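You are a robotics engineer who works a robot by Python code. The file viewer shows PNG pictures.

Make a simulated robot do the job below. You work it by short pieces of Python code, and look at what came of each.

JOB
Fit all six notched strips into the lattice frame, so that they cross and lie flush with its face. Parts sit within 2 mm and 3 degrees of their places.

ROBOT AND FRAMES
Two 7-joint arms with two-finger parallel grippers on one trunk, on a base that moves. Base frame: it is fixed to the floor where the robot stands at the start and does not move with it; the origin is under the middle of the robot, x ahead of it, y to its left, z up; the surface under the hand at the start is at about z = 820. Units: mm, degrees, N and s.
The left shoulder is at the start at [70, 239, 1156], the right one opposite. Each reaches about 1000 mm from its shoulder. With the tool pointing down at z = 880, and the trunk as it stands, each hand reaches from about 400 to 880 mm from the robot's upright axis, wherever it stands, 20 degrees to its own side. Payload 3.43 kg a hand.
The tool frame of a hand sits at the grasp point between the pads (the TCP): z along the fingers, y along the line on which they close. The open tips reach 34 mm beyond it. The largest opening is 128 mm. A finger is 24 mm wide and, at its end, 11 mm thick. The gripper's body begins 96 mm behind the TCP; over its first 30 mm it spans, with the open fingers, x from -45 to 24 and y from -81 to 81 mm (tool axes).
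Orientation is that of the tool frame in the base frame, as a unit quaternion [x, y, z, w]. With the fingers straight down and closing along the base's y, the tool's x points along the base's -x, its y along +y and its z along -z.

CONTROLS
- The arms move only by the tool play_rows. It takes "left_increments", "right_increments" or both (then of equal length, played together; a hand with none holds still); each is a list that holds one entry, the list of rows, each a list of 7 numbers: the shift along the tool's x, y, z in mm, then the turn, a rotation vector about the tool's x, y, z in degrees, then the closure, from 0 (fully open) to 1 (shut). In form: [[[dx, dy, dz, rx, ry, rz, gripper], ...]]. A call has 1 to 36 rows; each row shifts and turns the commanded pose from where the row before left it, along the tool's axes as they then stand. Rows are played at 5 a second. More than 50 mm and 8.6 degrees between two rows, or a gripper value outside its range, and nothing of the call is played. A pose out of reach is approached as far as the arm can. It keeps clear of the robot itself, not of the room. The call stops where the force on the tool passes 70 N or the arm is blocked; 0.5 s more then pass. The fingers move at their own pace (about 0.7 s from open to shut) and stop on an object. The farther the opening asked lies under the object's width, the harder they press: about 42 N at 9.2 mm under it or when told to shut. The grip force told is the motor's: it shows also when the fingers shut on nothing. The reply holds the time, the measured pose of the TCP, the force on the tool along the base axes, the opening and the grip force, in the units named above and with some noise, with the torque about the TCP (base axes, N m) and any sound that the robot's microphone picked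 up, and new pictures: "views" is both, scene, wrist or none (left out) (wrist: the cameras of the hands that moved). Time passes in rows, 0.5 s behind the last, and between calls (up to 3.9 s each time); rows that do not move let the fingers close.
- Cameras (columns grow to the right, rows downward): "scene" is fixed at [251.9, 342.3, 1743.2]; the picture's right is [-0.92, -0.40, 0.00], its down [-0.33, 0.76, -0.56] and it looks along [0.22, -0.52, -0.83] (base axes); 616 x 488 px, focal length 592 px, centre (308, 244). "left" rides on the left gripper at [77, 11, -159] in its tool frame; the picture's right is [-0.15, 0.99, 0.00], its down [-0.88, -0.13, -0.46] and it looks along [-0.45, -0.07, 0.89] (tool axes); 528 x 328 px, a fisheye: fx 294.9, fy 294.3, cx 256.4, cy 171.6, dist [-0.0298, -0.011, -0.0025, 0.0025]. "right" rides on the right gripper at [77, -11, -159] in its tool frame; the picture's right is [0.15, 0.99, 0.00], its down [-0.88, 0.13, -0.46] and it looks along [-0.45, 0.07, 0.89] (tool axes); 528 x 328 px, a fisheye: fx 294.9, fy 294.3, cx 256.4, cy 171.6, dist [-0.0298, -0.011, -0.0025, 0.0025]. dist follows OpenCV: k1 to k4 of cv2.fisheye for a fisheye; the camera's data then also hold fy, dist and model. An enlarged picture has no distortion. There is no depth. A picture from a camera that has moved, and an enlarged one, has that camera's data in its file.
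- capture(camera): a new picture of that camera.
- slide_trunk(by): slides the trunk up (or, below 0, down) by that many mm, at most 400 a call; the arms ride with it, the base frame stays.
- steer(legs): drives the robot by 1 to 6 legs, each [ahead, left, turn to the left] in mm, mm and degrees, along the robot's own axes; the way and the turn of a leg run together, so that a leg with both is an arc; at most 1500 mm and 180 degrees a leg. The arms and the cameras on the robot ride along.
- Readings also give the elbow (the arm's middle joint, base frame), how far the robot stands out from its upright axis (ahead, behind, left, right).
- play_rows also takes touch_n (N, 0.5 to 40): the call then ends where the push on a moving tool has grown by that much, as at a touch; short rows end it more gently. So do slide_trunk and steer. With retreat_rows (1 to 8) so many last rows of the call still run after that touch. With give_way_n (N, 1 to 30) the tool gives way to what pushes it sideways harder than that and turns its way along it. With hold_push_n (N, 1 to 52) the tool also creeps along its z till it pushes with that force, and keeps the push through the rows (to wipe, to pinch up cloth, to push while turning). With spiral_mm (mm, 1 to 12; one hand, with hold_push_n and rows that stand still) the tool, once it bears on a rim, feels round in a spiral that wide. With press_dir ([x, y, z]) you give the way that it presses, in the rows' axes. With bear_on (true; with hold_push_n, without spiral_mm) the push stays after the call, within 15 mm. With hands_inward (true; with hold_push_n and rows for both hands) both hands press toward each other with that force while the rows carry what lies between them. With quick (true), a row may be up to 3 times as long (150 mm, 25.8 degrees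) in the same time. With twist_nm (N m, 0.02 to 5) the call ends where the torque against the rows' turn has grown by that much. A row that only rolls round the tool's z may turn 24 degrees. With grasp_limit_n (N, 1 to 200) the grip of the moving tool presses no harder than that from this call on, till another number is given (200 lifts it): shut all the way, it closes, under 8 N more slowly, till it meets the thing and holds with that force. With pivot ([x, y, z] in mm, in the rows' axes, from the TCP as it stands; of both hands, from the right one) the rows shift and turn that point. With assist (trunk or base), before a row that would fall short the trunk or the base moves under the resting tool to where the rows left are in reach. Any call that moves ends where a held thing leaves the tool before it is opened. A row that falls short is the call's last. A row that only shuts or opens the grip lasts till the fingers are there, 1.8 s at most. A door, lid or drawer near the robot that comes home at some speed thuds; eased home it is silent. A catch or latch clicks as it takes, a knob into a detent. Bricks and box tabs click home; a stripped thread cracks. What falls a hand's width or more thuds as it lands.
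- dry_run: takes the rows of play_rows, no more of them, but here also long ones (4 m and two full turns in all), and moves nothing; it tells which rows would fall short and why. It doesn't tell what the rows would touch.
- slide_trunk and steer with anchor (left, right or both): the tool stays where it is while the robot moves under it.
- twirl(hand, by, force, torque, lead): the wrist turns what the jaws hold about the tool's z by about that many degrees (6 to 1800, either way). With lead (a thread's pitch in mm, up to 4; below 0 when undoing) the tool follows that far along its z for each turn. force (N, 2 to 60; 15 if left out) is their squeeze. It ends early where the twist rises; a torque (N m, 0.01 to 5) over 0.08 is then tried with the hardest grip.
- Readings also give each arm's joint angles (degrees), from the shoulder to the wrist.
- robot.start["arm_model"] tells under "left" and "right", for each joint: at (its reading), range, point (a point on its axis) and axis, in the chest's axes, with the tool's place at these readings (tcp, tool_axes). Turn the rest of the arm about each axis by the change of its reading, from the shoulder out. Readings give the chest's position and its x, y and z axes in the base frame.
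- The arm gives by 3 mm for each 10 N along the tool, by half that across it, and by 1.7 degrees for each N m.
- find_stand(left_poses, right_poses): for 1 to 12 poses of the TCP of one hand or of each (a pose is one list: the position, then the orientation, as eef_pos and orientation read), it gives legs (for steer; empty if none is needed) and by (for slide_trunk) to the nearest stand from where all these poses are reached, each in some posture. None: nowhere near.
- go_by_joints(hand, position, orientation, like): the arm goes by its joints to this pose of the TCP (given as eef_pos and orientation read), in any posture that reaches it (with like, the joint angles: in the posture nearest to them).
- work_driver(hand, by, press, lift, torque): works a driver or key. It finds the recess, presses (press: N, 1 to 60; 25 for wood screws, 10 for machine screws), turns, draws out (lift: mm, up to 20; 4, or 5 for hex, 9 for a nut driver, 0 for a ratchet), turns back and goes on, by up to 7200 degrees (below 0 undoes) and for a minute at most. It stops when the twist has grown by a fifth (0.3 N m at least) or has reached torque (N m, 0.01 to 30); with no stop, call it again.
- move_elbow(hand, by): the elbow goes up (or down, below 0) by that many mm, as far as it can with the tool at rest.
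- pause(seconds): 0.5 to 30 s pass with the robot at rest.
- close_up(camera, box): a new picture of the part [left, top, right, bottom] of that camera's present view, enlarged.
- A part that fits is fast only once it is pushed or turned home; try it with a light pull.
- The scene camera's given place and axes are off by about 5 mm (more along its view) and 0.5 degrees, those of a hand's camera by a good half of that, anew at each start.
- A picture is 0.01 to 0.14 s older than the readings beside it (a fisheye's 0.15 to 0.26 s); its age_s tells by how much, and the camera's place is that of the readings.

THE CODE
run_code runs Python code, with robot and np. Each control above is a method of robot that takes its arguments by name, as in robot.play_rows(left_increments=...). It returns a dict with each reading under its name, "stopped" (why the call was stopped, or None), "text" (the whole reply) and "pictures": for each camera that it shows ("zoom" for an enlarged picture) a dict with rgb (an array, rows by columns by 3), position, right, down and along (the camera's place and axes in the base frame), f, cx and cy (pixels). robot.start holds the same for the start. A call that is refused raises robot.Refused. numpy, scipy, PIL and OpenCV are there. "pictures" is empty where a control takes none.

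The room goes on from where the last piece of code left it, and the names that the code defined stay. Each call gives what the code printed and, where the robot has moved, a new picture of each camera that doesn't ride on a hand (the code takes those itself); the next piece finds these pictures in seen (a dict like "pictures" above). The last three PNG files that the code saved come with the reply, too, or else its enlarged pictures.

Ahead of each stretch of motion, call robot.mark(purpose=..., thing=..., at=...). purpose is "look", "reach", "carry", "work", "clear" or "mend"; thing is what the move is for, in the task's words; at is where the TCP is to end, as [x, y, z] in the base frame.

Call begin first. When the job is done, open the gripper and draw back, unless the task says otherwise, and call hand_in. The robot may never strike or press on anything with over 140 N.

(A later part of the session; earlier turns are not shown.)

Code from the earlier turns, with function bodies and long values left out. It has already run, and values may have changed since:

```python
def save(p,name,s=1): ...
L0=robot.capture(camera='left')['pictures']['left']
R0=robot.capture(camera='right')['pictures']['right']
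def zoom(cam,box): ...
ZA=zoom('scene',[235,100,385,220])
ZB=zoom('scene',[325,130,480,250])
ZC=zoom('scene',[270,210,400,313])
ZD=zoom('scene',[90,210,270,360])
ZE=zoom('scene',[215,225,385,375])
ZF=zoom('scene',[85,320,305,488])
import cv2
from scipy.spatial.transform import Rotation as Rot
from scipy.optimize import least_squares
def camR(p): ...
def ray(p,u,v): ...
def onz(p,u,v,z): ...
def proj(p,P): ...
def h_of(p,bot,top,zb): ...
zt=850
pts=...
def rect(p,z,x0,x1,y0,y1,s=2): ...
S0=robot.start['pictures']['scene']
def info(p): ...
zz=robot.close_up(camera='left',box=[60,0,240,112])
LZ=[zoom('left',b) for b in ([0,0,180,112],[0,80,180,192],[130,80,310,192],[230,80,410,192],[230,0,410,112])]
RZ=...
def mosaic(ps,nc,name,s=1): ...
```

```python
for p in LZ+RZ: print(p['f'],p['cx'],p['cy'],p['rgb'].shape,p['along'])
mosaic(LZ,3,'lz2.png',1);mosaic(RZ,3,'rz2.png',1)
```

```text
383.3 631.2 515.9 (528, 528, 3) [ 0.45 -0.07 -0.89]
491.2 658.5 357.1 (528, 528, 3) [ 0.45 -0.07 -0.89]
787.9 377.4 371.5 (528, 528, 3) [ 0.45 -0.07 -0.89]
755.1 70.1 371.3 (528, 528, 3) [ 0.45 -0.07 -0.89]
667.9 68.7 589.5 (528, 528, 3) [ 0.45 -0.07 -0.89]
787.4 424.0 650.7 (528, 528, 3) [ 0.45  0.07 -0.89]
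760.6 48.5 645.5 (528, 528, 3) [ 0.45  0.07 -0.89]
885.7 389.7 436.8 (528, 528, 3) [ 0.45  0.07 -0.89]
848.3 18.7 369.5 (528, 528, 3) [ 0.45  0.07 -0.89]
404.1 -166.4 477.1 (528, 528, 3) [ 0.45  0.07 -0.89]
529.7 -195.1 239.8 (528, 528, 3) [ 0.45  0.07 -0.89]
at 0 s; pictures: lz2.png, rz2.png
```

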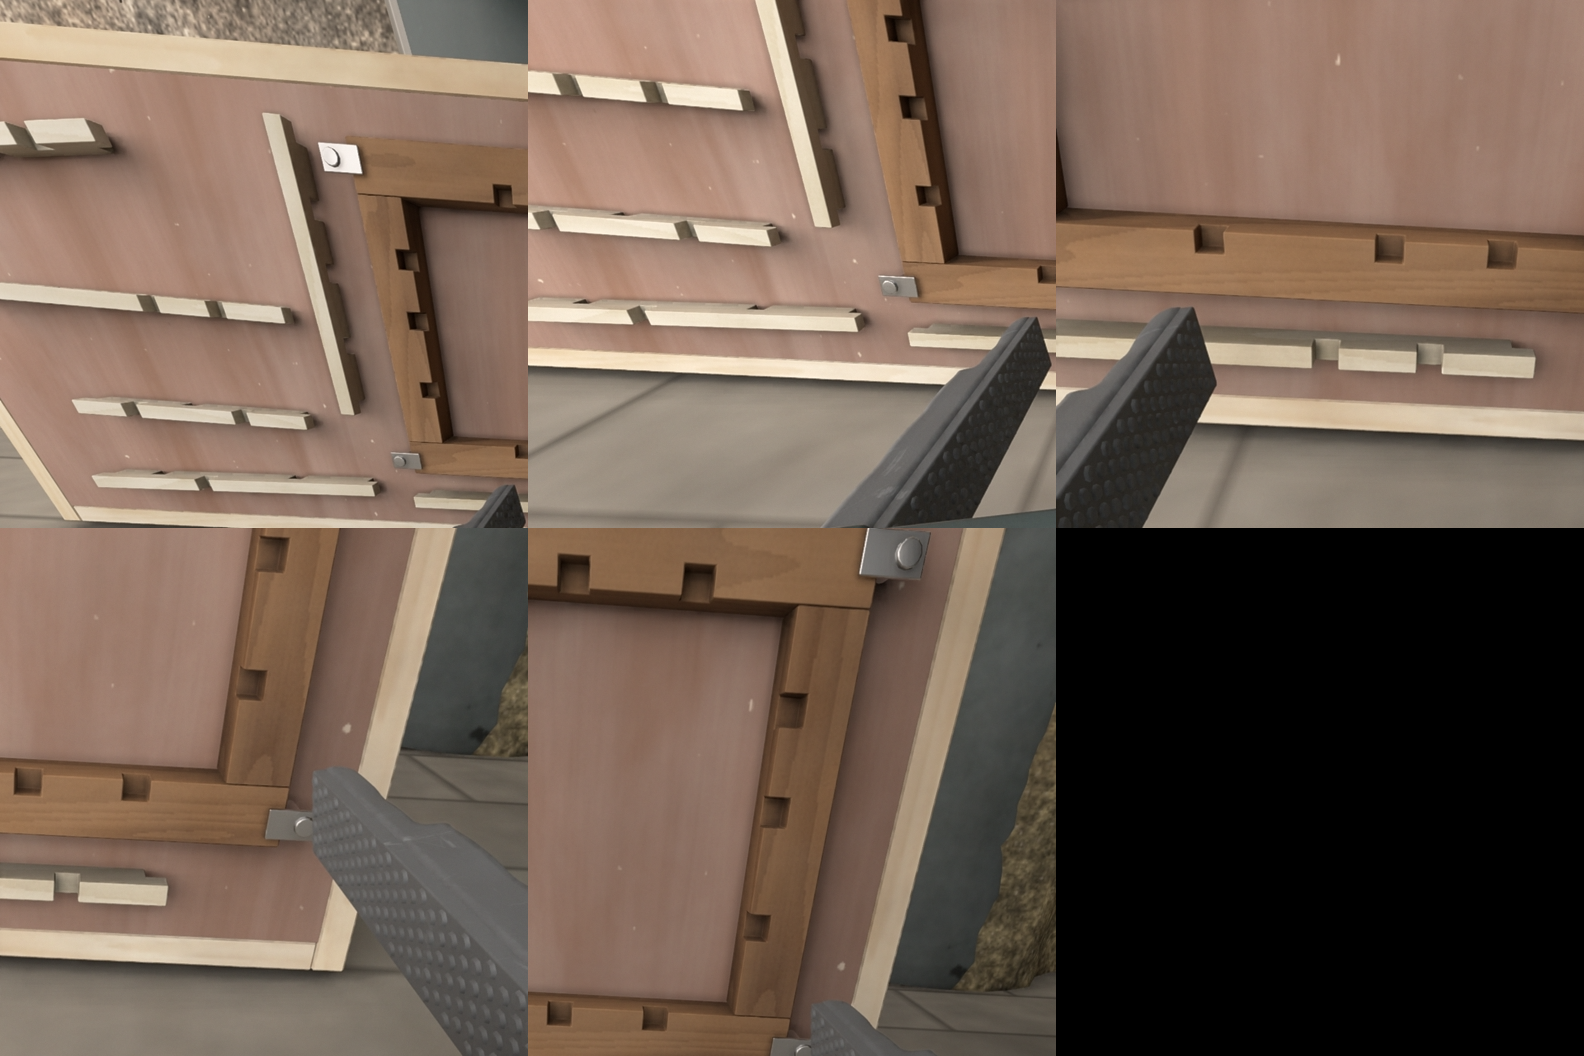

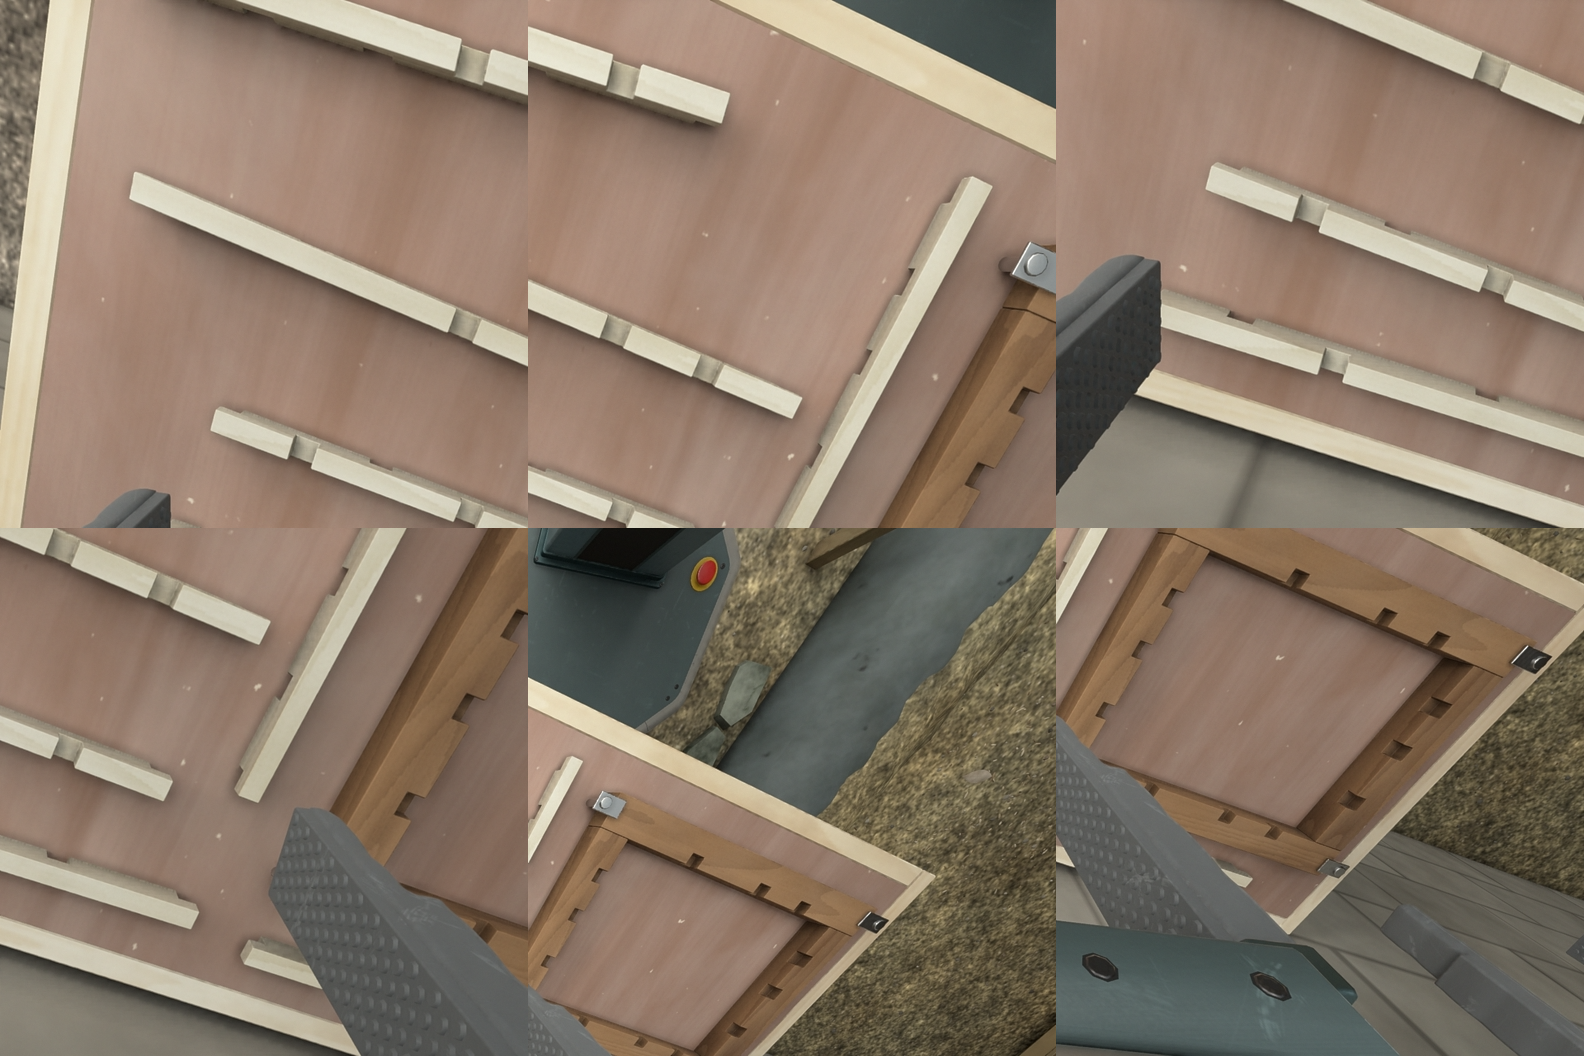

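```python
T=[zoom('left',[225,110,305,190]),zoom('left',[95,30,145,100]),zoom('right',[320,40,400,120]),zoom('scene',[285,280,335,320]),zoom('scene',[240,165,310,220]),zoom('scene',[345,260,400,305])]
mosaic(T,3,'t.png',1)
print([p['f'] for p in T])
```

```text
[1898.9, 1533.2, 1452.6, 7222.0, 5209.3, 6419.6]
at 0 s; pictures: t.png
```

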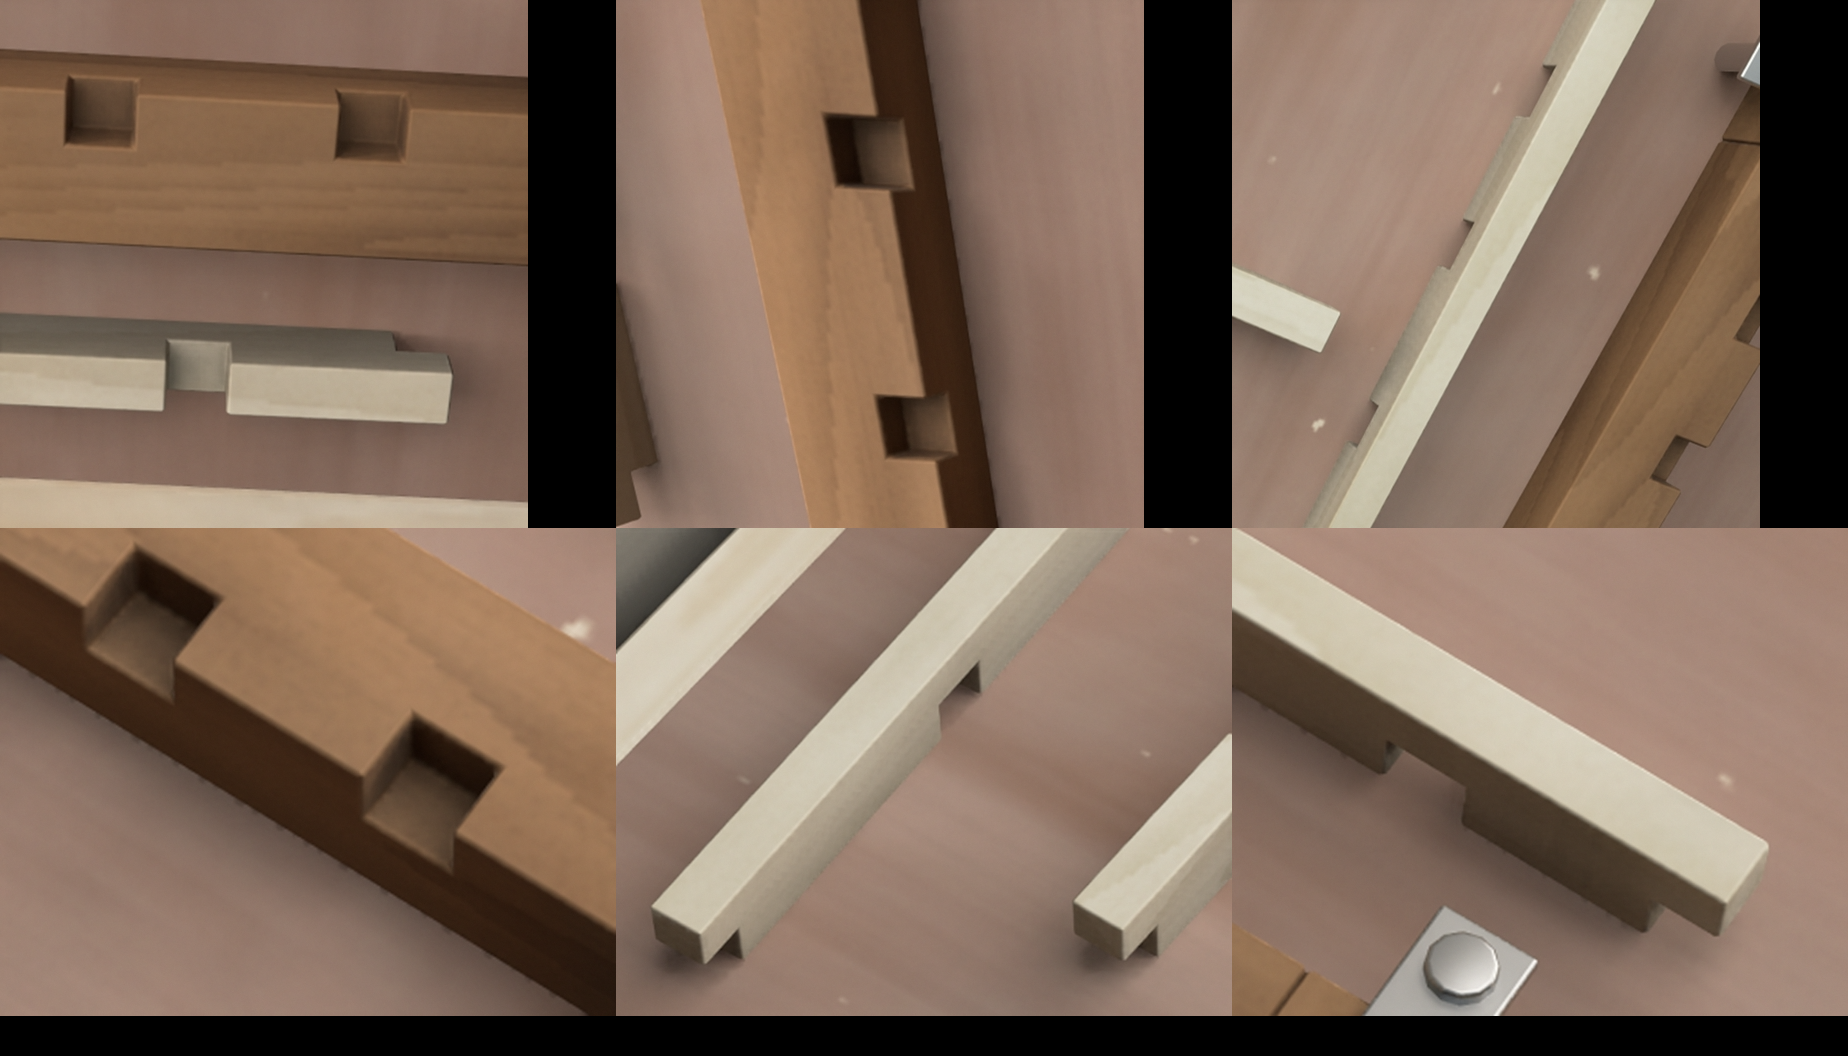

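```python
from scipy.ndimage import map_coordinates, gaussian_filter1d
# notch patterns by slot index (1..3) ; u = open on top
STR={'S':('L',2,'uuu'),'B':('S',3,'udu'),'C':('L',1,'uud'),'D':('S',1,'ddu'),'A':('L',3,'dud'),'E':('S',2,'ddd')}
P=dict(fx=520,fy=22,fth=-11.3,zt=820,Hf=29,Wa=207.5,Wb=290.5,Bw=33,Pw=14.8,Pl=12.5,Pd=10.5,
 X1=49.5,X2=-12.5,X3=-60.5,Y1=93.5,Y2=33.5,Y3=-61.5,w=13,h=21,LL=314,LS=231,nw=14.6,tl=12.5,nd=10.5)
def Rz(d):
    c,s=np.cos(np.radians(d)),np.sin(np.radians(d));return np.array([[c,-s,0],[s,c,0],[0,0,1.]])
def frame_geo(P):
    a,b=P['Wa']/2,P['Wb']/2;B=P['Bw'];H=P['Hf'];pw=P['Pw']/2;pl=P['Pl'];pd=P['Pd']
    E=[];BX=[]
    for ax,(d,hl,sl) in enumerate(((a,b,[P['Y3'],P['Y2'],P['Y1']]),(b,a,[P['X3'],P['X2'],P['X1']]))):
        for sg in (1,-1):
            f=(lambda n,t,z:(sg*n,t,z)) if ax==0 else (lambda n,t,z:(t,sg*n,z))
            ts=[-hl]+[s+e for s in sl for e in(-pw,pw)]+[hl]
            for i in range(4):
                E.append((f(d,ts[2*i],0),f(d,ts[2*i+1],0)));BX.append((f(d,ts[2*i],-H),f(d+B,ts[2*i+1],0)))
            for s in sl:
                E+=[(f(d,s-pw,0),f(d+pl,s-pw,0)),(f(d,s+pw,0),f(d+pl,s+pw,0)),(f(d+pl,s-pw,0),f(d+pl,s+pw,0)),(f(d,s-pw,-pd),f(d,s+pw,-pd)),
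                    (f(d,s-pw,0),f(d,s-pw,-pd)),(f(d,s+pw,0),f(d,s+pw,-pd))]
            E+=[(f(d,-hl,-H),f(d,hl,-H)),(f(d+B,-hl,0),f(d+B,hl,0))]
            BX+=[(f(d,-hl-B,-H),f(d+B,hl+B,-pd)),(f(d+pl,-hl-B,-H),f(d+B,hl+B,0)),(f(d,hl,-H),f(d+B,hl+B,0)),(f(d,-hl-B,-H),f(d+B,-hl,0))]
    BX=np.array(BX,float);return np.array(E,float),np.stack([BX.min(1),BX.max(1)],1)
def strip_geo(P,k):
    t,_,pat=STR[k];L=(P['LL'] if t=='L' else P['LS'])/2;w=P['w']/2;h=P['h'];nw=P['nw']/2;nd=P['nd'];tl=P['tl']
    ns=[(P[('Y' if t=='L' else 'X')+str(i)],pat[i-1]) for i in(3,2,1)]
    top=[(-L,0)];bot=[(-L,nd-h),(-L+tl,nd-h),(-L+tl,-h)]
    for s,c in ns:
        if c=='u': top+=[(s-nw,0),(s-nw,-nd),(s+nw,-nd),(s+nw,0)]
        else: bot+=[(s-nw,-h),(s-nw,nd-h),(s+nw,nd-h),(s+nw,-h)]
    top+=[(L,0)];bot+=[(L-tl,-h),(L-tl,nd-h),(L,nd-h)]
    pr=top+bot[::-1];E=[]
    for i,(x,z) in enumerate(pr):
        x2,z2=pr[(i+1)%len(pr)]
        E+=[((x,-w,z),(x2,-w,z2)),((x,w,z),(x2,w,z2)),((x,-w,z),(x,w,z))]
    BX=[]
    tu=[-L]+[s+e for s,c in ns if c=='u' for e in(-nw,nw)]+[L]
    td=[-L+tl]+[s+e for s,c in ns if c=='d' for e in(-nw,nw)]+[L-tl]
    ta=[-L+tl]+[s+e for s,c in ns for e in(-nw,nw)]+[L-tl]
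    for ts,z0,z1 in((tu,nd-h,0),(td,-h,-nd),(ta,-h,0)):
        for i in range(0,len(ts),2): BX.append(((ts[i],-w,z0),(ts[i+1],w,z1)))
    return np.array(E,float),np.array(BX,float)
def geo(P,k): return frame_geo(P) if k=='F' else strip_geo(P,k)
def six(P,n): return np.array([P.get(n+str(i),0.) for i in range(6)])
def rv(v): return Rot.from_rotvec(np.radians(v)).as_matrix()
def goal(P,k):
    R,t=Rz(P['fth']),np.array([P['fx'],P['fy'],P['zt']+P['Hf']])
    if k=='F': return R,t
    ty,i,_=STR[k]
    return (R@Rz(90),t+R@np.array([P['X%d'%i],0,0])) if ty=='L' else (R,t+R@np.array([0,P['Y%d'%i],0]))
def lying(P,k): return Rz(P[k+'th']),np.array([P[k+'x'],P[k+'y'],P['zt']+P['h']])
def campose(P,v):
    p=v['p'];R=v['R0'];c=six(P,'c'+v['cam'])+six(P,'s'+v['shot']+'_')
    return rv(c[3:])@R, np.array(p['position'])+R.T@c[:3]
def vproj(P,v,X,cp=None):
    R,o=cp or campose(P,v);q=(X-o)@R.T;p=v['p'];f=p['f']*(1+P.get('f'+v['cam'],0)/100)
    return np.stack([p['cx']+f*q[...,0]/q[...,2],p['cy']+f*q[...,1]/q[...,2]],-1)
def mkview(p,cam,shot,**kw): return dict(p=p,cam=cam,shot=shot,R0=camR(p),**kw)
VS={n:mkview(p,'scene','sc') for n,p in zip('ABCDEF',(ZA,ZB,ZC,ZD,ZE,ZF))}
VL=[mkview(p,'left','l0') for p in LZ];VR=[mkview(p,'right','r0') for p in RZ]
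for k,(x,y,th) in dict(S=(685,-48,79),A=(605,-398,-100),B=(523,-395,78),C=(418,-405,78),D=(290,-443,80),E=(436,-208,-12)).items():
    P[k+'x'],P[k+'y'],P[k+'th']=x,y,th
def endpt(k,sg):
    def f(P):
        R,t=lying(P,k);return t+R[:,0]*sg*(P['LL'] if STR[k][0]=='L' else P['LS'])/2
    return f
def corner(sa,sb,bot=0):
    def f(P):
        R,t=goal(P,'F');return t+R@np.array([sa*P['Wa']/2,sb*P['Wb']/2,-bot*P['Hf']])
    return f
OB=[(VS['E'],corner(1,-1),245/2,207/2),(VS['E'],corner(1,-1,1),254/2,262/2),(VS['E'],corner(-1,-1),875/2,590/2),(VS['F'],corner(1,1),246/2,397/2),(VS['F'],corner(-1,1),818/2,831/2),
(VS['A'],endpt('A',-1),102/2,890/2),(VS['A'],endpt('A',1),814/2,104/2),(VS['A'],endpt('B',1),492/2,886/2),(VS['A'],endpt('B',-1),1033/2,299/2),
(VS['B'],endpt('C',1),87/2,872/2),(VS['B'],endpt('C',-1),767/2,74/2),(VS['B'],endpt('D',-1),780/2,811/2),(VS['B'],endpt('D',1),1143/2,171/2),
(VS['C'],endpt('E',1),144/2,177/2),(VS['C'],endpt('E',-1),1152/2,774/2),(VS['D'],endpt('S',1),144/2,908/2),(VS['D'],endpt('S',-1),922/2,78/2),
(VL[0],corner(-1,-1),400,198),(VL[0],corner(1,-1),443,443),(VL[0],corner(1,-1,1),453,437),(VL[4],corner(-1,1),269,78),(VL[4],corner(1,1),207,487),(VL[4],corner(-1,1,1),255,89),
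(VL[0],endpt('E',-1),271,113),(VL[0],endpt('E',1),348,414),(VL[1],endpt('C',1),214,100),(VL[1],endpt('B',1),242,236),(VL[1],endpt('A',-1),328,322),(VL[1],endpt('S',-1),381,339),(VL[2],endpt('S',1),478,367),
(VL[0],endpt('B',-1),75,406),(VL[0],endpt('A',1),95,481),(VL[0],endpt('D',-1),90,129),
(VR[0],endpt('C',-1),132,185),(VR[0],endpt('B',-1),213,419),(VR[1],endpt('D',-1),198,108),(VR[1],endpt('C',1),270,408),(VR[1],endpt('E',-1),455,182),
(VR[3],endpt('B',1),169,263),(VR[3],endpt('A',-1),195,393),(VR[3],endpt('E',1),250,271),(VR[5],corner(-1,-1),152,19),(VR[5],corner(-1,1),417,139),(VR[5],corner(1,1),270,315)]
def prior(P,n):
    if n[0]=='c' and n[1:-1] in('scene','left','right'):
        i=int(n[-1]);s=([4,4,7,.4,.4,.4][i])*(1 if 'scene' in n else .55);return P[n]/s
    if n[0]=='s' and '_' in n: return P[n]/([.4]*3+[.1]*3)[int(n[-1])]
    if n in('fscene','fleft','fright'): return P[n]/.3
    if n=='zt': return (P[n]-820)/5
    return 0.
names=['fx','fy','fth','zt','Hf','Wa','Wb','h','LL','LS']+[k+e for k in STR for e in('x','y','th')]+['c%s%d'%(c,i) for c in('scene','left','right') for i in range(6)]
def res(x):
    Q=dict(P);Q.update(zip(names,x))
    return np.r_[np.concatenate([vproj(Q,v,f(Q))-(a,b) for v,f,a,b in OB]),[prior(Q,n) for n in names]]
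r=least_squares(res,[P.get(n,0.) for n in names]);P.update(zip(names,r.x))
print({n:round(float(P[n]),2) for n in names});print(r.fun[:2*len(OB)])
```

```text
{'fx': 520.38, 'fy': 24.94, 'fth': -11.54, 'zt': 816.54, 'Hf': 28.25, 'Wa': 208.68, 'Wb': 292.57, 'h': 22.51, 'LL': 315.19, 'LS': 233.68, 'Sx': 689.52, 'Sy': -46.36, 'Sth': 78.69, 'Bx': 526.41, 'By': -393.21, 'Bth': 77.16, 'Cx': 418.79, 'Cy': -399.59, 'Cth': 76.95, 'Dx': 296.66, 'Dy': -441.71, 'Dth': 263.36, 'Ax': 608.21, 'Ay': -397.36, 'Ath': -100.53, 'Ex': 436.64, 'Ey': -204.02, 'Eth': -12.66, 'cscene0': 0.36, 'cscene1': -0.32, 'cscene2': -4.38, 'cscene3': 0.36, 'cscene4': 0.2, 'cscene5': -0.51, 'cleft0': -1.04, 'cleft1': -3.56, 'cleft2': -3.81, 'cleft3': -0.14, 'cleft4': -0.12, 'cleft5': -0.01, 'cright0': -0.21, 'cright1': 3.93, 'cright2': 3.52, 'cright3': -0.69, 'cright4': 0.33, 'cright5': -0.14}
[-0.31 -0.05  0.11 -0.75 -0.8  -1.4  -0.44  0.73  0.87  0.06  0.71  0.06  0.07 -0.27  0.61  0.05  0.22  0.77 -0.34  0.13 -0.14  0.09  0.07  0.23  0.05 -0.14
 -0.53 -0.3   0.17  0.53 -0.29  0.01 -0.07  0.04  0.17  0.23 -0.92 -0.85 -0.15 -1.75  0.89 -0.38  0.   -1.55  0.43  0.97  0.13  0.67  0.08 -0.11 -1.04 -0.23
 -1.31  1.28 -0.24  1.71 -0.15 -0.03 -0.22 -0.28  0.87 -0.74  0.26 -0.27  0.32  0.22  0.   -0.08  0.25  0.84 -0.19 -0.19  0.32  0.38 -0.09 -1.18 -0.11 -0.03
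  0.8   0.06 -0.4   0.36  1.44  3.13  3.7  -1.89 -7.18 -0.91]
at 0 s; pictures: none, as the robot has not moved
```

```python
def objpose(P,v,k):
    st=v.get('state',{}).get(k,'lying')
    if k=='F' or st=='placed': return goal(P,k)
    if st=='lying': return lying(P,k)
    if callable(st): return st(P,v)
def hidden(o,X,BX,R,t,sh=0.05):
    ol=(o-t)@R;d=(X-t)@R-ol;d=np.where(abs(d)<1e-9,1e-9,d)
    t0=(BX[None,:,0]+sh-ol)/d[:,None];t1=(BX[None,:,1]-sh-ol)/d[:,None]
    tn=np.minimum(t0,t1).max(2);tf=np.maximum(t0,t1).min(2)
    return ((tn<tf)&(tn<1)&(tf>0)).any(1)
def samples(P,v,objs,step=6):
    cp=campose(P,v);o=cp[1];H,W=v['p']['rgb'].shape[:2];G={k:(geo(P,k),objpose(P,v,k)) for k in ['F']+list(STR)};out={}
    for k in objs:
        (E,_),(R,t)=G[k];Ew=E@R.T+t;ii=[];ff=[]
        for i,e in enumerate(Ew):
            Lm=np.linalg.norm(e[1]-e[0]);n=max(2,int(Lm/2.5));m=min(.25,2/Lm);ii+=[i]*n;ff+=list(np.linspace(m,1-m,n))
        ii=np.array(ii);ff=np.array(ff);D=Ew[ii,1]-Ew[ii,0];X=Ew[ii,0]+D*ff[:,None];D/=np.linalg.norm(D,axis=1)[:,None]
        uv=vproj(P,v,X,cp);tg=vproj(P,v,X+D,cp)-uv;tl=np.linalg.norm(tg,axis=1)
        ok=((X-o)@cp[0][2]>20)&(uv[:,0]>8)&(uv[:,0]<W-8)&(uv[:,1]>8)&(uv[:,1]<H-8)&(tl>.7)
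        ii,ff,X,uv,tg,tl=[a[ok] for a in(ii,ff,X,uv,tg,tl)]
        if not len(ii): continue
        ok=np.ones(len(ii),bool)
        for (_,BX),(R2,t2) in G.values(): ok&=~hidden(o,X,BX,R2,t2)
        for BX,R2,t2 in v.get('occ',[]): ok&=~hidden(o,X,BX,R2,t2)
        if ok.any(): out[k]=dict(i=ii[ok],f=ff[ok],uv=uv[ok],tg=(tg/tl[:,None])[ok])
    return out
def match(P,v,objs,rad=3,thr=2.5):
    S=samples(P,v,objs);im=v['p']['rgb'].astype(float);out={}
    ds=np.arange(-rad-2,rad+2.01,.25)
    for k,s in S.items():
        n=np.stack([-s['tg'][:,1],s['tg'][:,0]],1)
        pts=s['uv'][:,None,None]+n[:,None,None]*ds[None,:,None,None]+s['tg'][:,None,None]*np.array([-1.5,-.5,.5,1.5])[None,None,:,None]-.5
        pr=np.stack([map_coordinates(im[...,c],[pts[...,1],pts[...,0]],order=1,mode='nearest').mean(2) for c in range(3)],-1)
        g=np.linalg.norm(gaussian_filter1d(pr,2.5,axis=1,order=1),axis=2)*4/1.73
        pk=np.zeros_like(g,bool);pk[:,1:-1]=(g[:,1:-1]>=g[:,:-2])&(g[:,1:-1]>g[:,2:]);pk&=abs(ds)<=rad
        sc=np.where(pk,g*np.exp(-.5*(ds/rad)**2),0);j=np.clip(sc.argmax(1),1,len(ds)-2);a=np.arange(len(j))
        d=ds[j]+.25*.5*(g[a,j-1]-g[a,j+1])/np.minimum(g[a,j-1]-2*g[a,j]+g[a,j+1],-1e-9)
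        ok=(sc[a,j]>thr)&(g[a,j]>.6*g.max(1))
        if ok.any(): out[k]=dict(i=s['i'][ok],f=s['f'][ok],n=n[ok],m=(s['uv']+n*d[:,None])[ok],w=np.clip(g[a,j]/12,.3,1)[ok])
    return out
def edge_res(Q,VM):
    G={};rs=[]
    for v,M in VM:
        cp=campose(Q,v)
        for k,m in M.items():
            if k not in G: G[k]=geo(Q,k)[0]
            E=G[k];R,t=objpose(Q,v,k);X=(E[m['i'],0]*(1-m['f'][:,None])+E[m['i'],1]*m['f'][:,None])@R.T+t
            rs.append(((vproj(Q,v,X,cp)-m['m'])*m['n']).sum(1)*m['w'])
    return np.concatenate(rs)
ALL=['F']+list(STR)
def fit(P,views,names,objs=ALL,rads=(4,2.5,1.5),pri=None,wt=.7,verbose=True):
    Q=dict(P);pri=pri or prior
    for n in names: Q.setdefault(n,0.)
    for rad in rads:
        VM=[(v,match(Q,v,v.get('objs',objs),rad)) for v in views];c=max(.4,rad/4)
        def res(x):
            Q.update(zip(names,x));e=edge_res(Q,VM);e=np.sign(e)*c*np.sqrt(np.log1p((e/c)**2))
            return np.r_[e*wt,[pri(Q,n) for n in names]]
        r=least_squares(res,[Q[n] for n in names],max_nfev=12,x_scale='jac');Q.update(zip(names,r.x))
        e=edge_res(Q,VM)
        if verbose: print('rad',rad,'n',len(e),'med',round(float(np.median(abs(e))),3))
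    sd=np.sqrt(np.diag(np.linalg.pinv(r.jac.T@r.jac)))
    return Q,dict(zip(names,sd))
def overlay(P,v,s=1,objs=ALL):
    im=cv2.resize(v['p']['rgb'],None,fx=s,fy=s,interpolation=cv2.INTER_CUBIC).copy()
    for k,d in samples(P,v,objs).items():
        for u in d['uv']: cv2.circle(im,tuple(int(round(a)) for a in (u*s-.5)*16),12,(0,255,0) if k=='F' else (255,0,0),-1,cv2.LINE_AA,4)
    return im
def handocc(pos,q,wd):
    h=wd/2
    BX=np.array([((-15,h-1.5,-10),(15,h+15,36)),((-15,-h-15,-10),(15,-h+1.5,36)),((-18,h-1.5,-96),(18,h+24,-5)),((-18,-h-24,-96),(18,-h+1.5,-5)),((-48,-86,-300),(28,86,-93))],float)
    return (BX,Rot.from_quat(q).as_matrix(),np.array(pos,float))
st=robot.start
oc=[handocc(st[h+'_eef_pos'],st[h+'_orientation'],st[h+'_width']) for h in('left','right')]
VS['G']=mkview(T[3],'scene','sc');del VS['G']
VL+=[mkview(T[0],'left','l0'),mkview(T[1],'left','l0')];VR+=[mkview(T[2],'right','r0')]
V0=list(VS.values())+VL+VR
for v in V0: v['occ']=oc
# pocket places from the picked points
def onz2(P,v,u,w,z):
    R,o=campose(P,v);p=v['p'];f=p['f']*(1+P.get('f'+v['cam'],0)/100);d=R.T@np.array([(u-p['cx'])/f,(w-p['cy'])/f,1]);return o+d*(z-o[2])/d[2]
Rf,tf=goal(P,'F');loc={}
for k,(p,u,w) in pts.items(): loc[k]=(onz2(P,mkview(p,'scene','sc'),u/2,w/2,tf[2])-tf)@Rf
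for i in(1,2,3):
    P['X%d'%i]=np.mean([loc['%s%d%s'%(a,i,b)][0] for a in 'RL' for b in 'ab']);P['Y%d'%(4-i)]=np.mean([loc['%s%d%s'%(a,i,b)][1] for a in 'FN' for b in 'ab'])
P['Bw']=35;P['nd']=P['Pd']=11;P['h']=22
import time;t0=time.time()
shape=['Hf','Wa','Wb','Bw','Pw','Pl','Pd','X1','X2','X3','Y1','Y2','Y3','w','h','LL','LS','nw','tl','nd']
cams=['c%s%d'%(c,i) for c in('scene','left','right') for i in range(6)]+['fscene','fleft','fright']
poses=['fx','fy','fth','zt']+[k+e for k in STR for e in('x','y','th')]
P1,sd=fit(P,V0,shape+cams+poses,rads=(5,3,2))
print(time.time()-t0);print({n:(round(float(P1[n]),2),round(float(sd[n]),2)) for n in sd})
mosaic([overlay(P1,v) for v in VS.values()],3,'o1.png');mosaic([overlay(P1,v) for v in VL[:6]],3,'o2.png');mosaic([overlay(P1,v) for v in VR[:6]],3,'o3.png')
```

```text
rad 5 n 16151 med 0.138
rad 3 n 16493 med 0.123
rad 2 n 16525 med 0.119
6.3533313274383545
{'Hf': (29.25, 0.16), 'Wa': (210.43, 1.03), 'Wb': (291.49, 1.43), 'Bw': (35.62, 0.18), 'Pw': (15.62, 0.1), 'Pl': (12.54, 0.08), 'Pd': (11.85, 0.16), 'X1': (50.5, 0.26), 'X2': (-12.07, 0.09), 'X3': (-60.5, 0.31), 'Y1': (95.87, 0.47), 'Y2': (35.27, 0.18), 'Y3': (-60.62, 0.31), 'w': (13.71, 0.07), 'h': (23.48, 0.13), 'LL': (314.37, 1.55), 'LS': (233.62, 1.16), 'nw': (15.47, 0.1), 'tl': (12.56, 0.13), 'nd': (12.22, 0.1), 'cscene0': (-0.57, 1.96), 'cscene1': (-1.5, 1.71), 'cscene2': (-6.3, 4.25), 'cscene3': (0.42, 0.03), 'cscene4': (0.18, 0.08), 'cscene5': (-0.41, 0.11), 'cleft0': (-1.23, 1.79), 'cleft1': (-2.09, 1.51), 'cleft2': (-1.83, 2.29), 'cleft3': (-0.38, 0.04), 'cleft4': (-0.21, 0.06), 'cleft5': (-0.04, 0.12), 'cright0': (0.53, 1.95), 'cright1': (2.14, 1.6), 'cright2': (2.35, 2.42), 'cright3': (-0.36, 0.05), 'cright4': (0.23, 0.07), 'cright5': (-0.04, 0.12), 'fscene':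 (0.2, 0.15), 'fleft': (-0.51, 0.14), 'fright': (-0.12, 0.18), 'fx': (520.24, 1.74), 'fy': (25.78, 1.66), 'fth': (-11.6, 0.13), 'zt': (816.73, 2.87), 'Sx': (689.11, 2.04), 'Sy': (-45.19, 1.64), 'Sth': (78.62, 0.13), 'Bx': (527.03, 1.87), 'By': (-391.84, 2.02), 'Bth': (77.22, 0.13), 'Cx': (419.34, 1.87), 'Cy': (-398.48, 2.02), 'Cth': (77.06, 0.13), 'Dx': (297.42, 2.07), 'Dy': (-440.71, 2.18), 'Dth': (263.43, 0.14), 'Ax': (608.5, 1.98), 'Ay': (-395.29, 2.07), 'Ath': (-100.58, 0.13), 'Ex': (436.7, 1.73), 'Ey': (-203.18, 1.54), 'Eth': (-12.6, 0.13)}
at 0 s; pictures: o1.png, o2.png, o3.png
```

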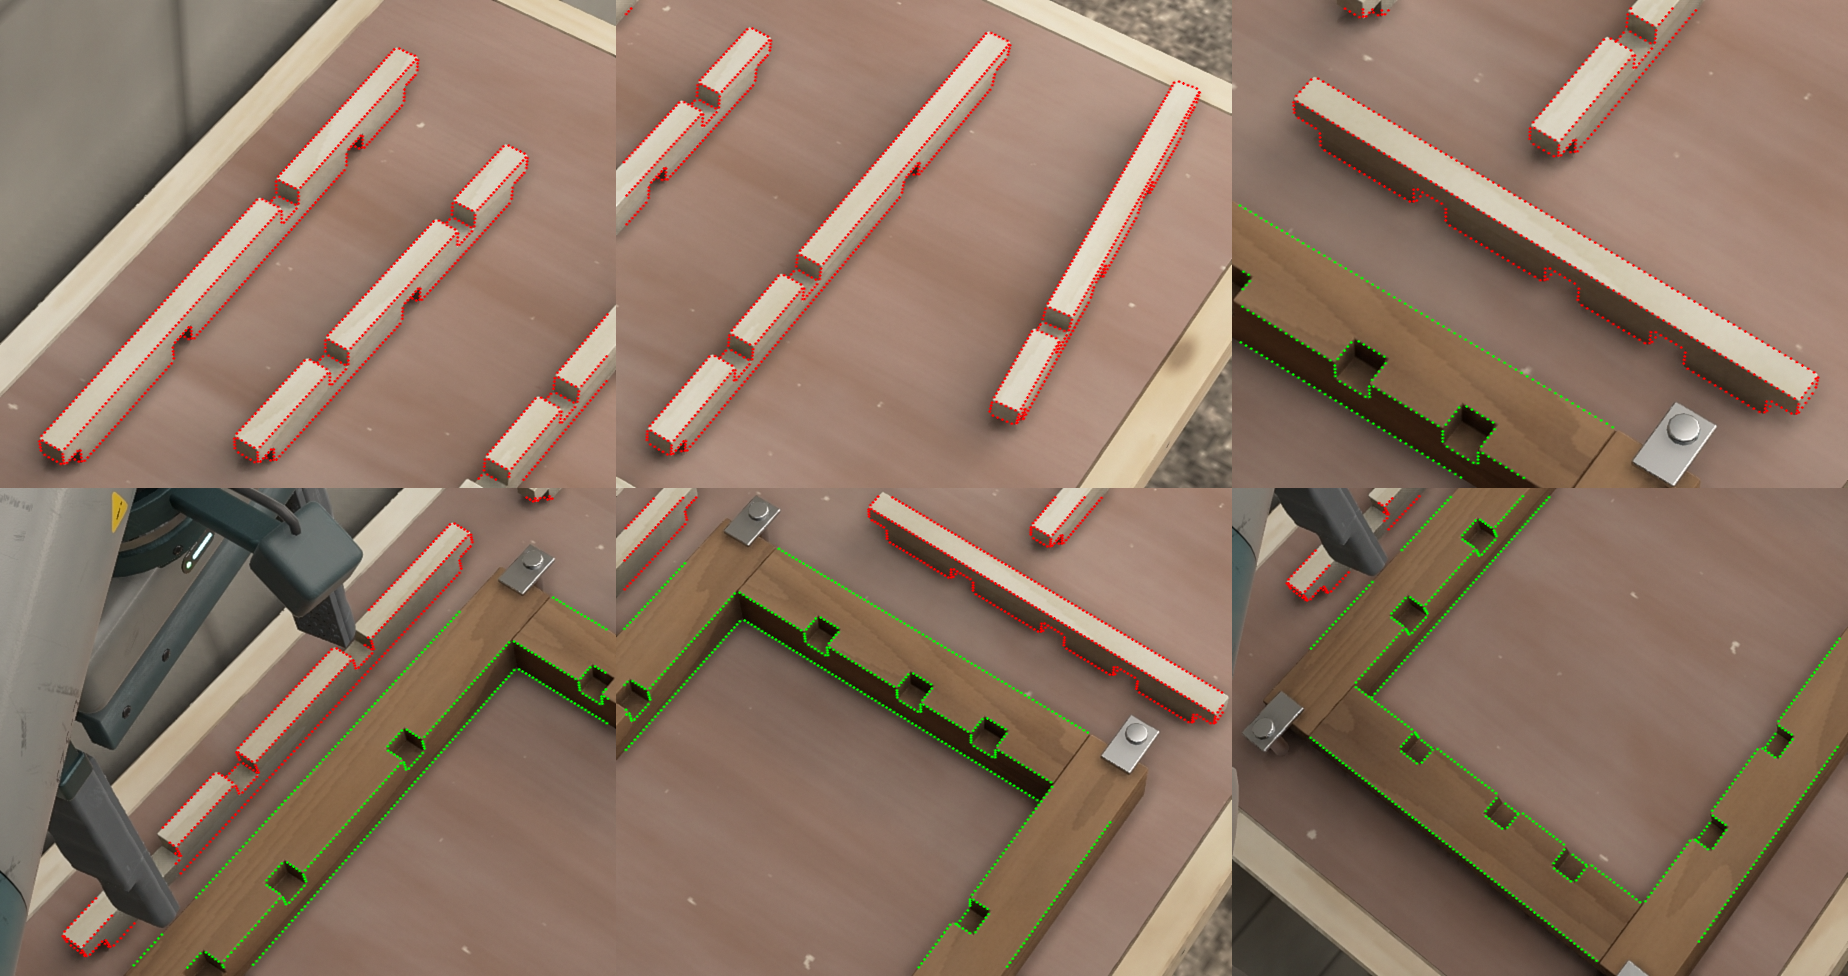

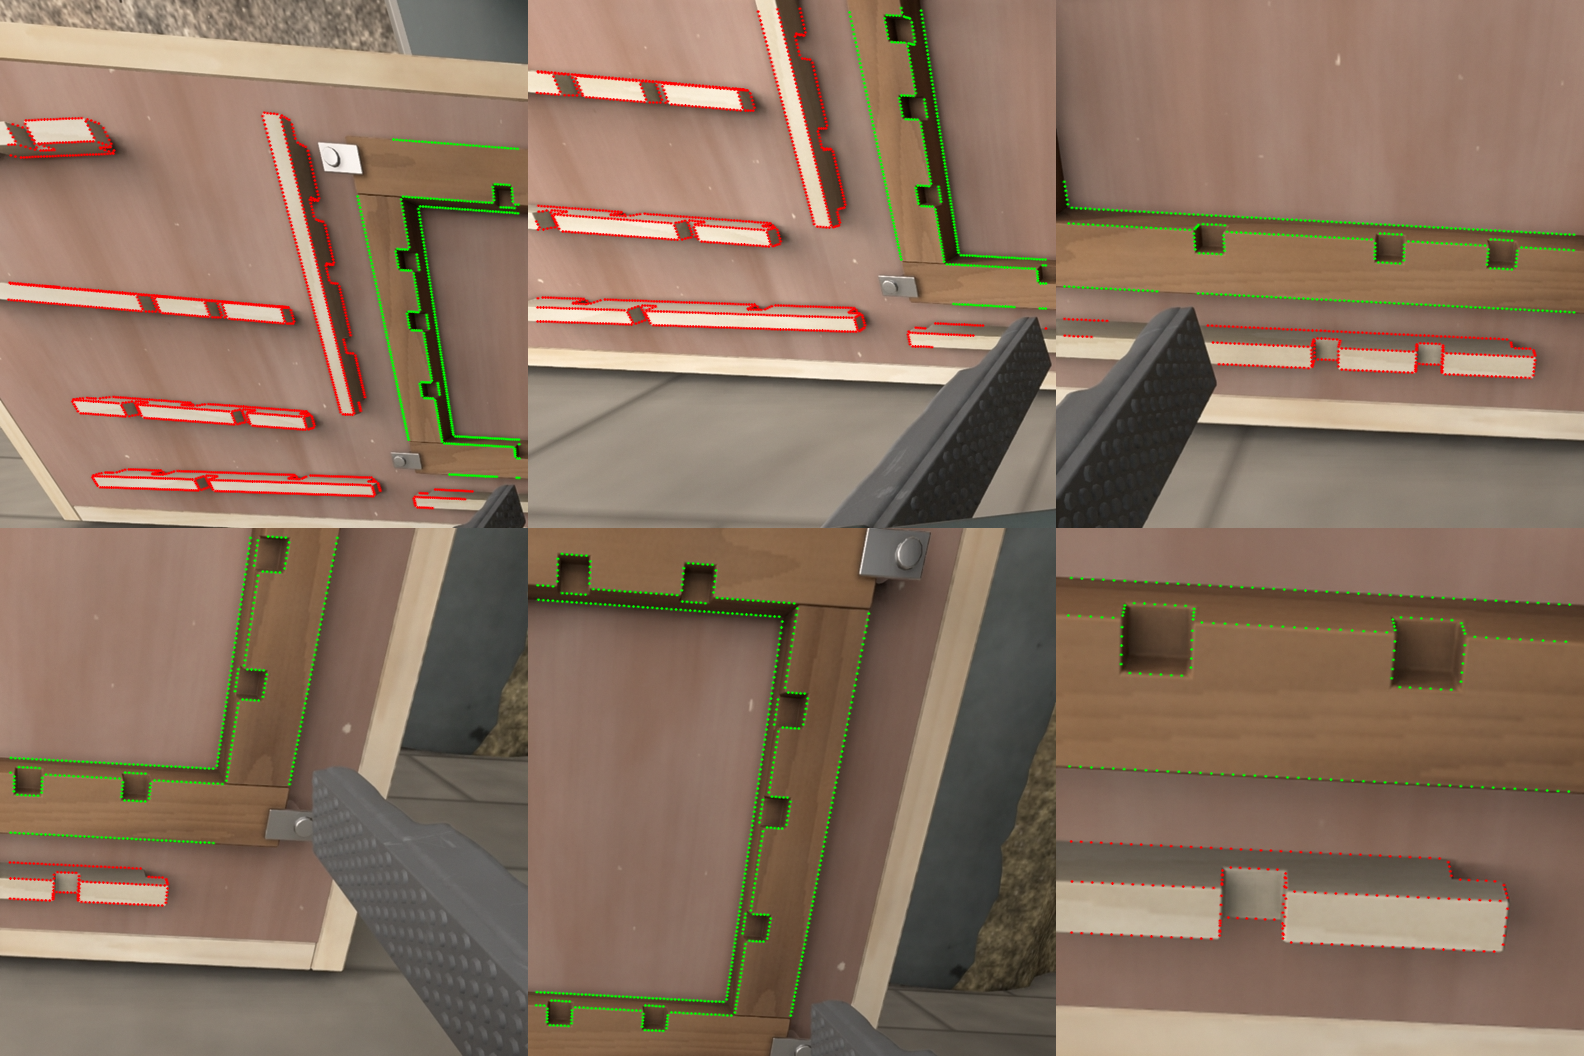

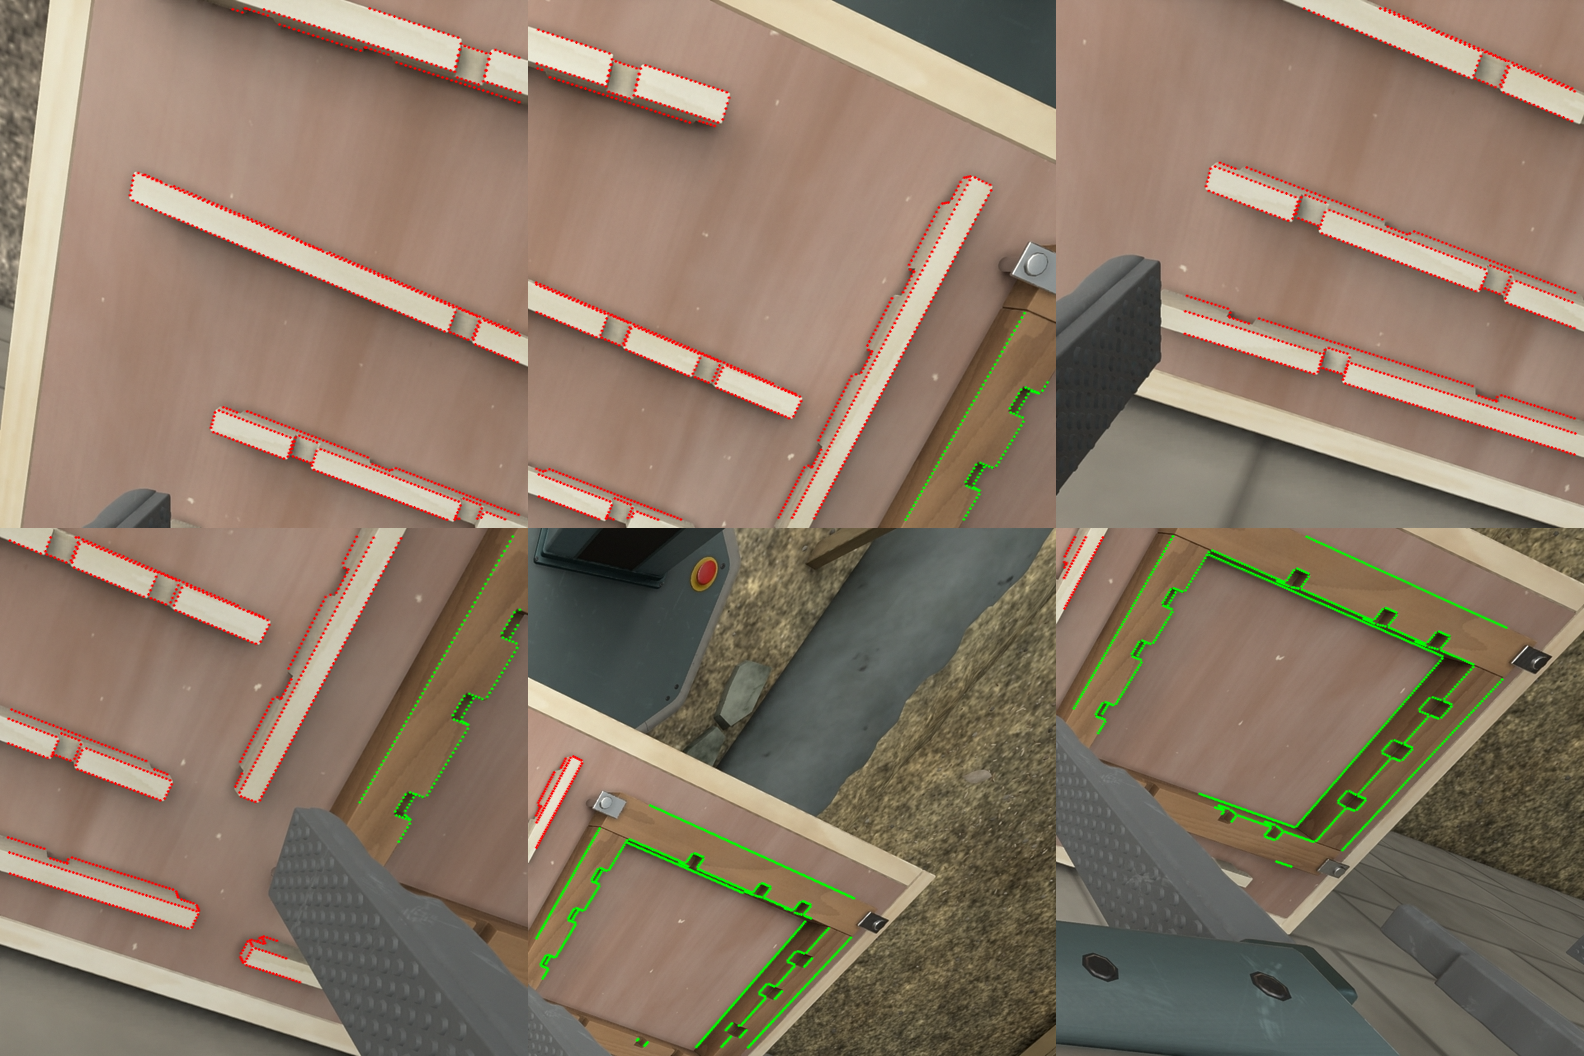

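```python
P=P1
Rf,tf=goal(P,'F')
def corrected(P,p,cam):
    R,o=campose(P,mkview(p,cam,'x'));q=dict(p);q.update(position=o,right=R[0],down=R[1],along=R[2]);s=1+P['f'+cam]/100;q['f']=p['f']*s
    if 'fy' in p:q['fy']=p['fy']*s
    return q
Sc,Lc,Rc=corrected(P,S0,'scene'),corrected(P,L0,'left'),corrected(P,R0,'right')
print('table far edge',[(onz(Lc,u,v,P['zt'])-tf)@Rf for u,v in((358,198),(10,176))],(onz(Sc,333,84,P['zt'])-tf)@Rf)
print('near edge',(onz(Sc,511,165,P['zt'])-tf)@Rf)
for k in STR: print(k,(lying(P,k)[1]-tf)@Rf)
def wallimg(p,a):
    Zz,Bb=np.meshgrid(np.arange(400,-200,-2.),np.arange(600,-1200,-2.),indexing='ij')
    X=np.stack([np.full_like(Zz,a),Bb,Zz],-1)@Rf.T+tf;uv=proj(p,X).astype(np.float32)
    return cv2.remap(p['rgb'],uv[...,0]-.5,uv[...,1]-.5,cv2.INTER_LINEAR)
mosaic([wallimg(p,a) for p in(Sc,Lc,Rc) for a in(270,350)],2,'w.png')
FL=[zoom('left',[60,130,200,270]),zoom('left',[330,110,470,250]),zoom('right',[40,100,180,240]),zoom('right',[320,130,460,270]),zoom('scene',[40,110,230,360]),zoom('scene',[300,0,430,100])]
mosaic(FL,3,'f.png')
```

```text
table far edge [array([240.42, 251.8 , -29.25]), array([ 238.67, -506.43,  -29.25])] [ 241.23 -649.71  -29.25]
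near edge [-199.17 -652.09  -29.25]
S [179.69 -35.58  -5.76]
B [  90.6  -407.73   -5.76]
C [ -13.57 -435.89   -5.76]
D [-124.51 -501.77   -5.76]
A [ 171.09 -394.74   -5.76]
E [ -35.82 -241.08   -5.76]
at 0 s; pictures: w.png, f.png
```

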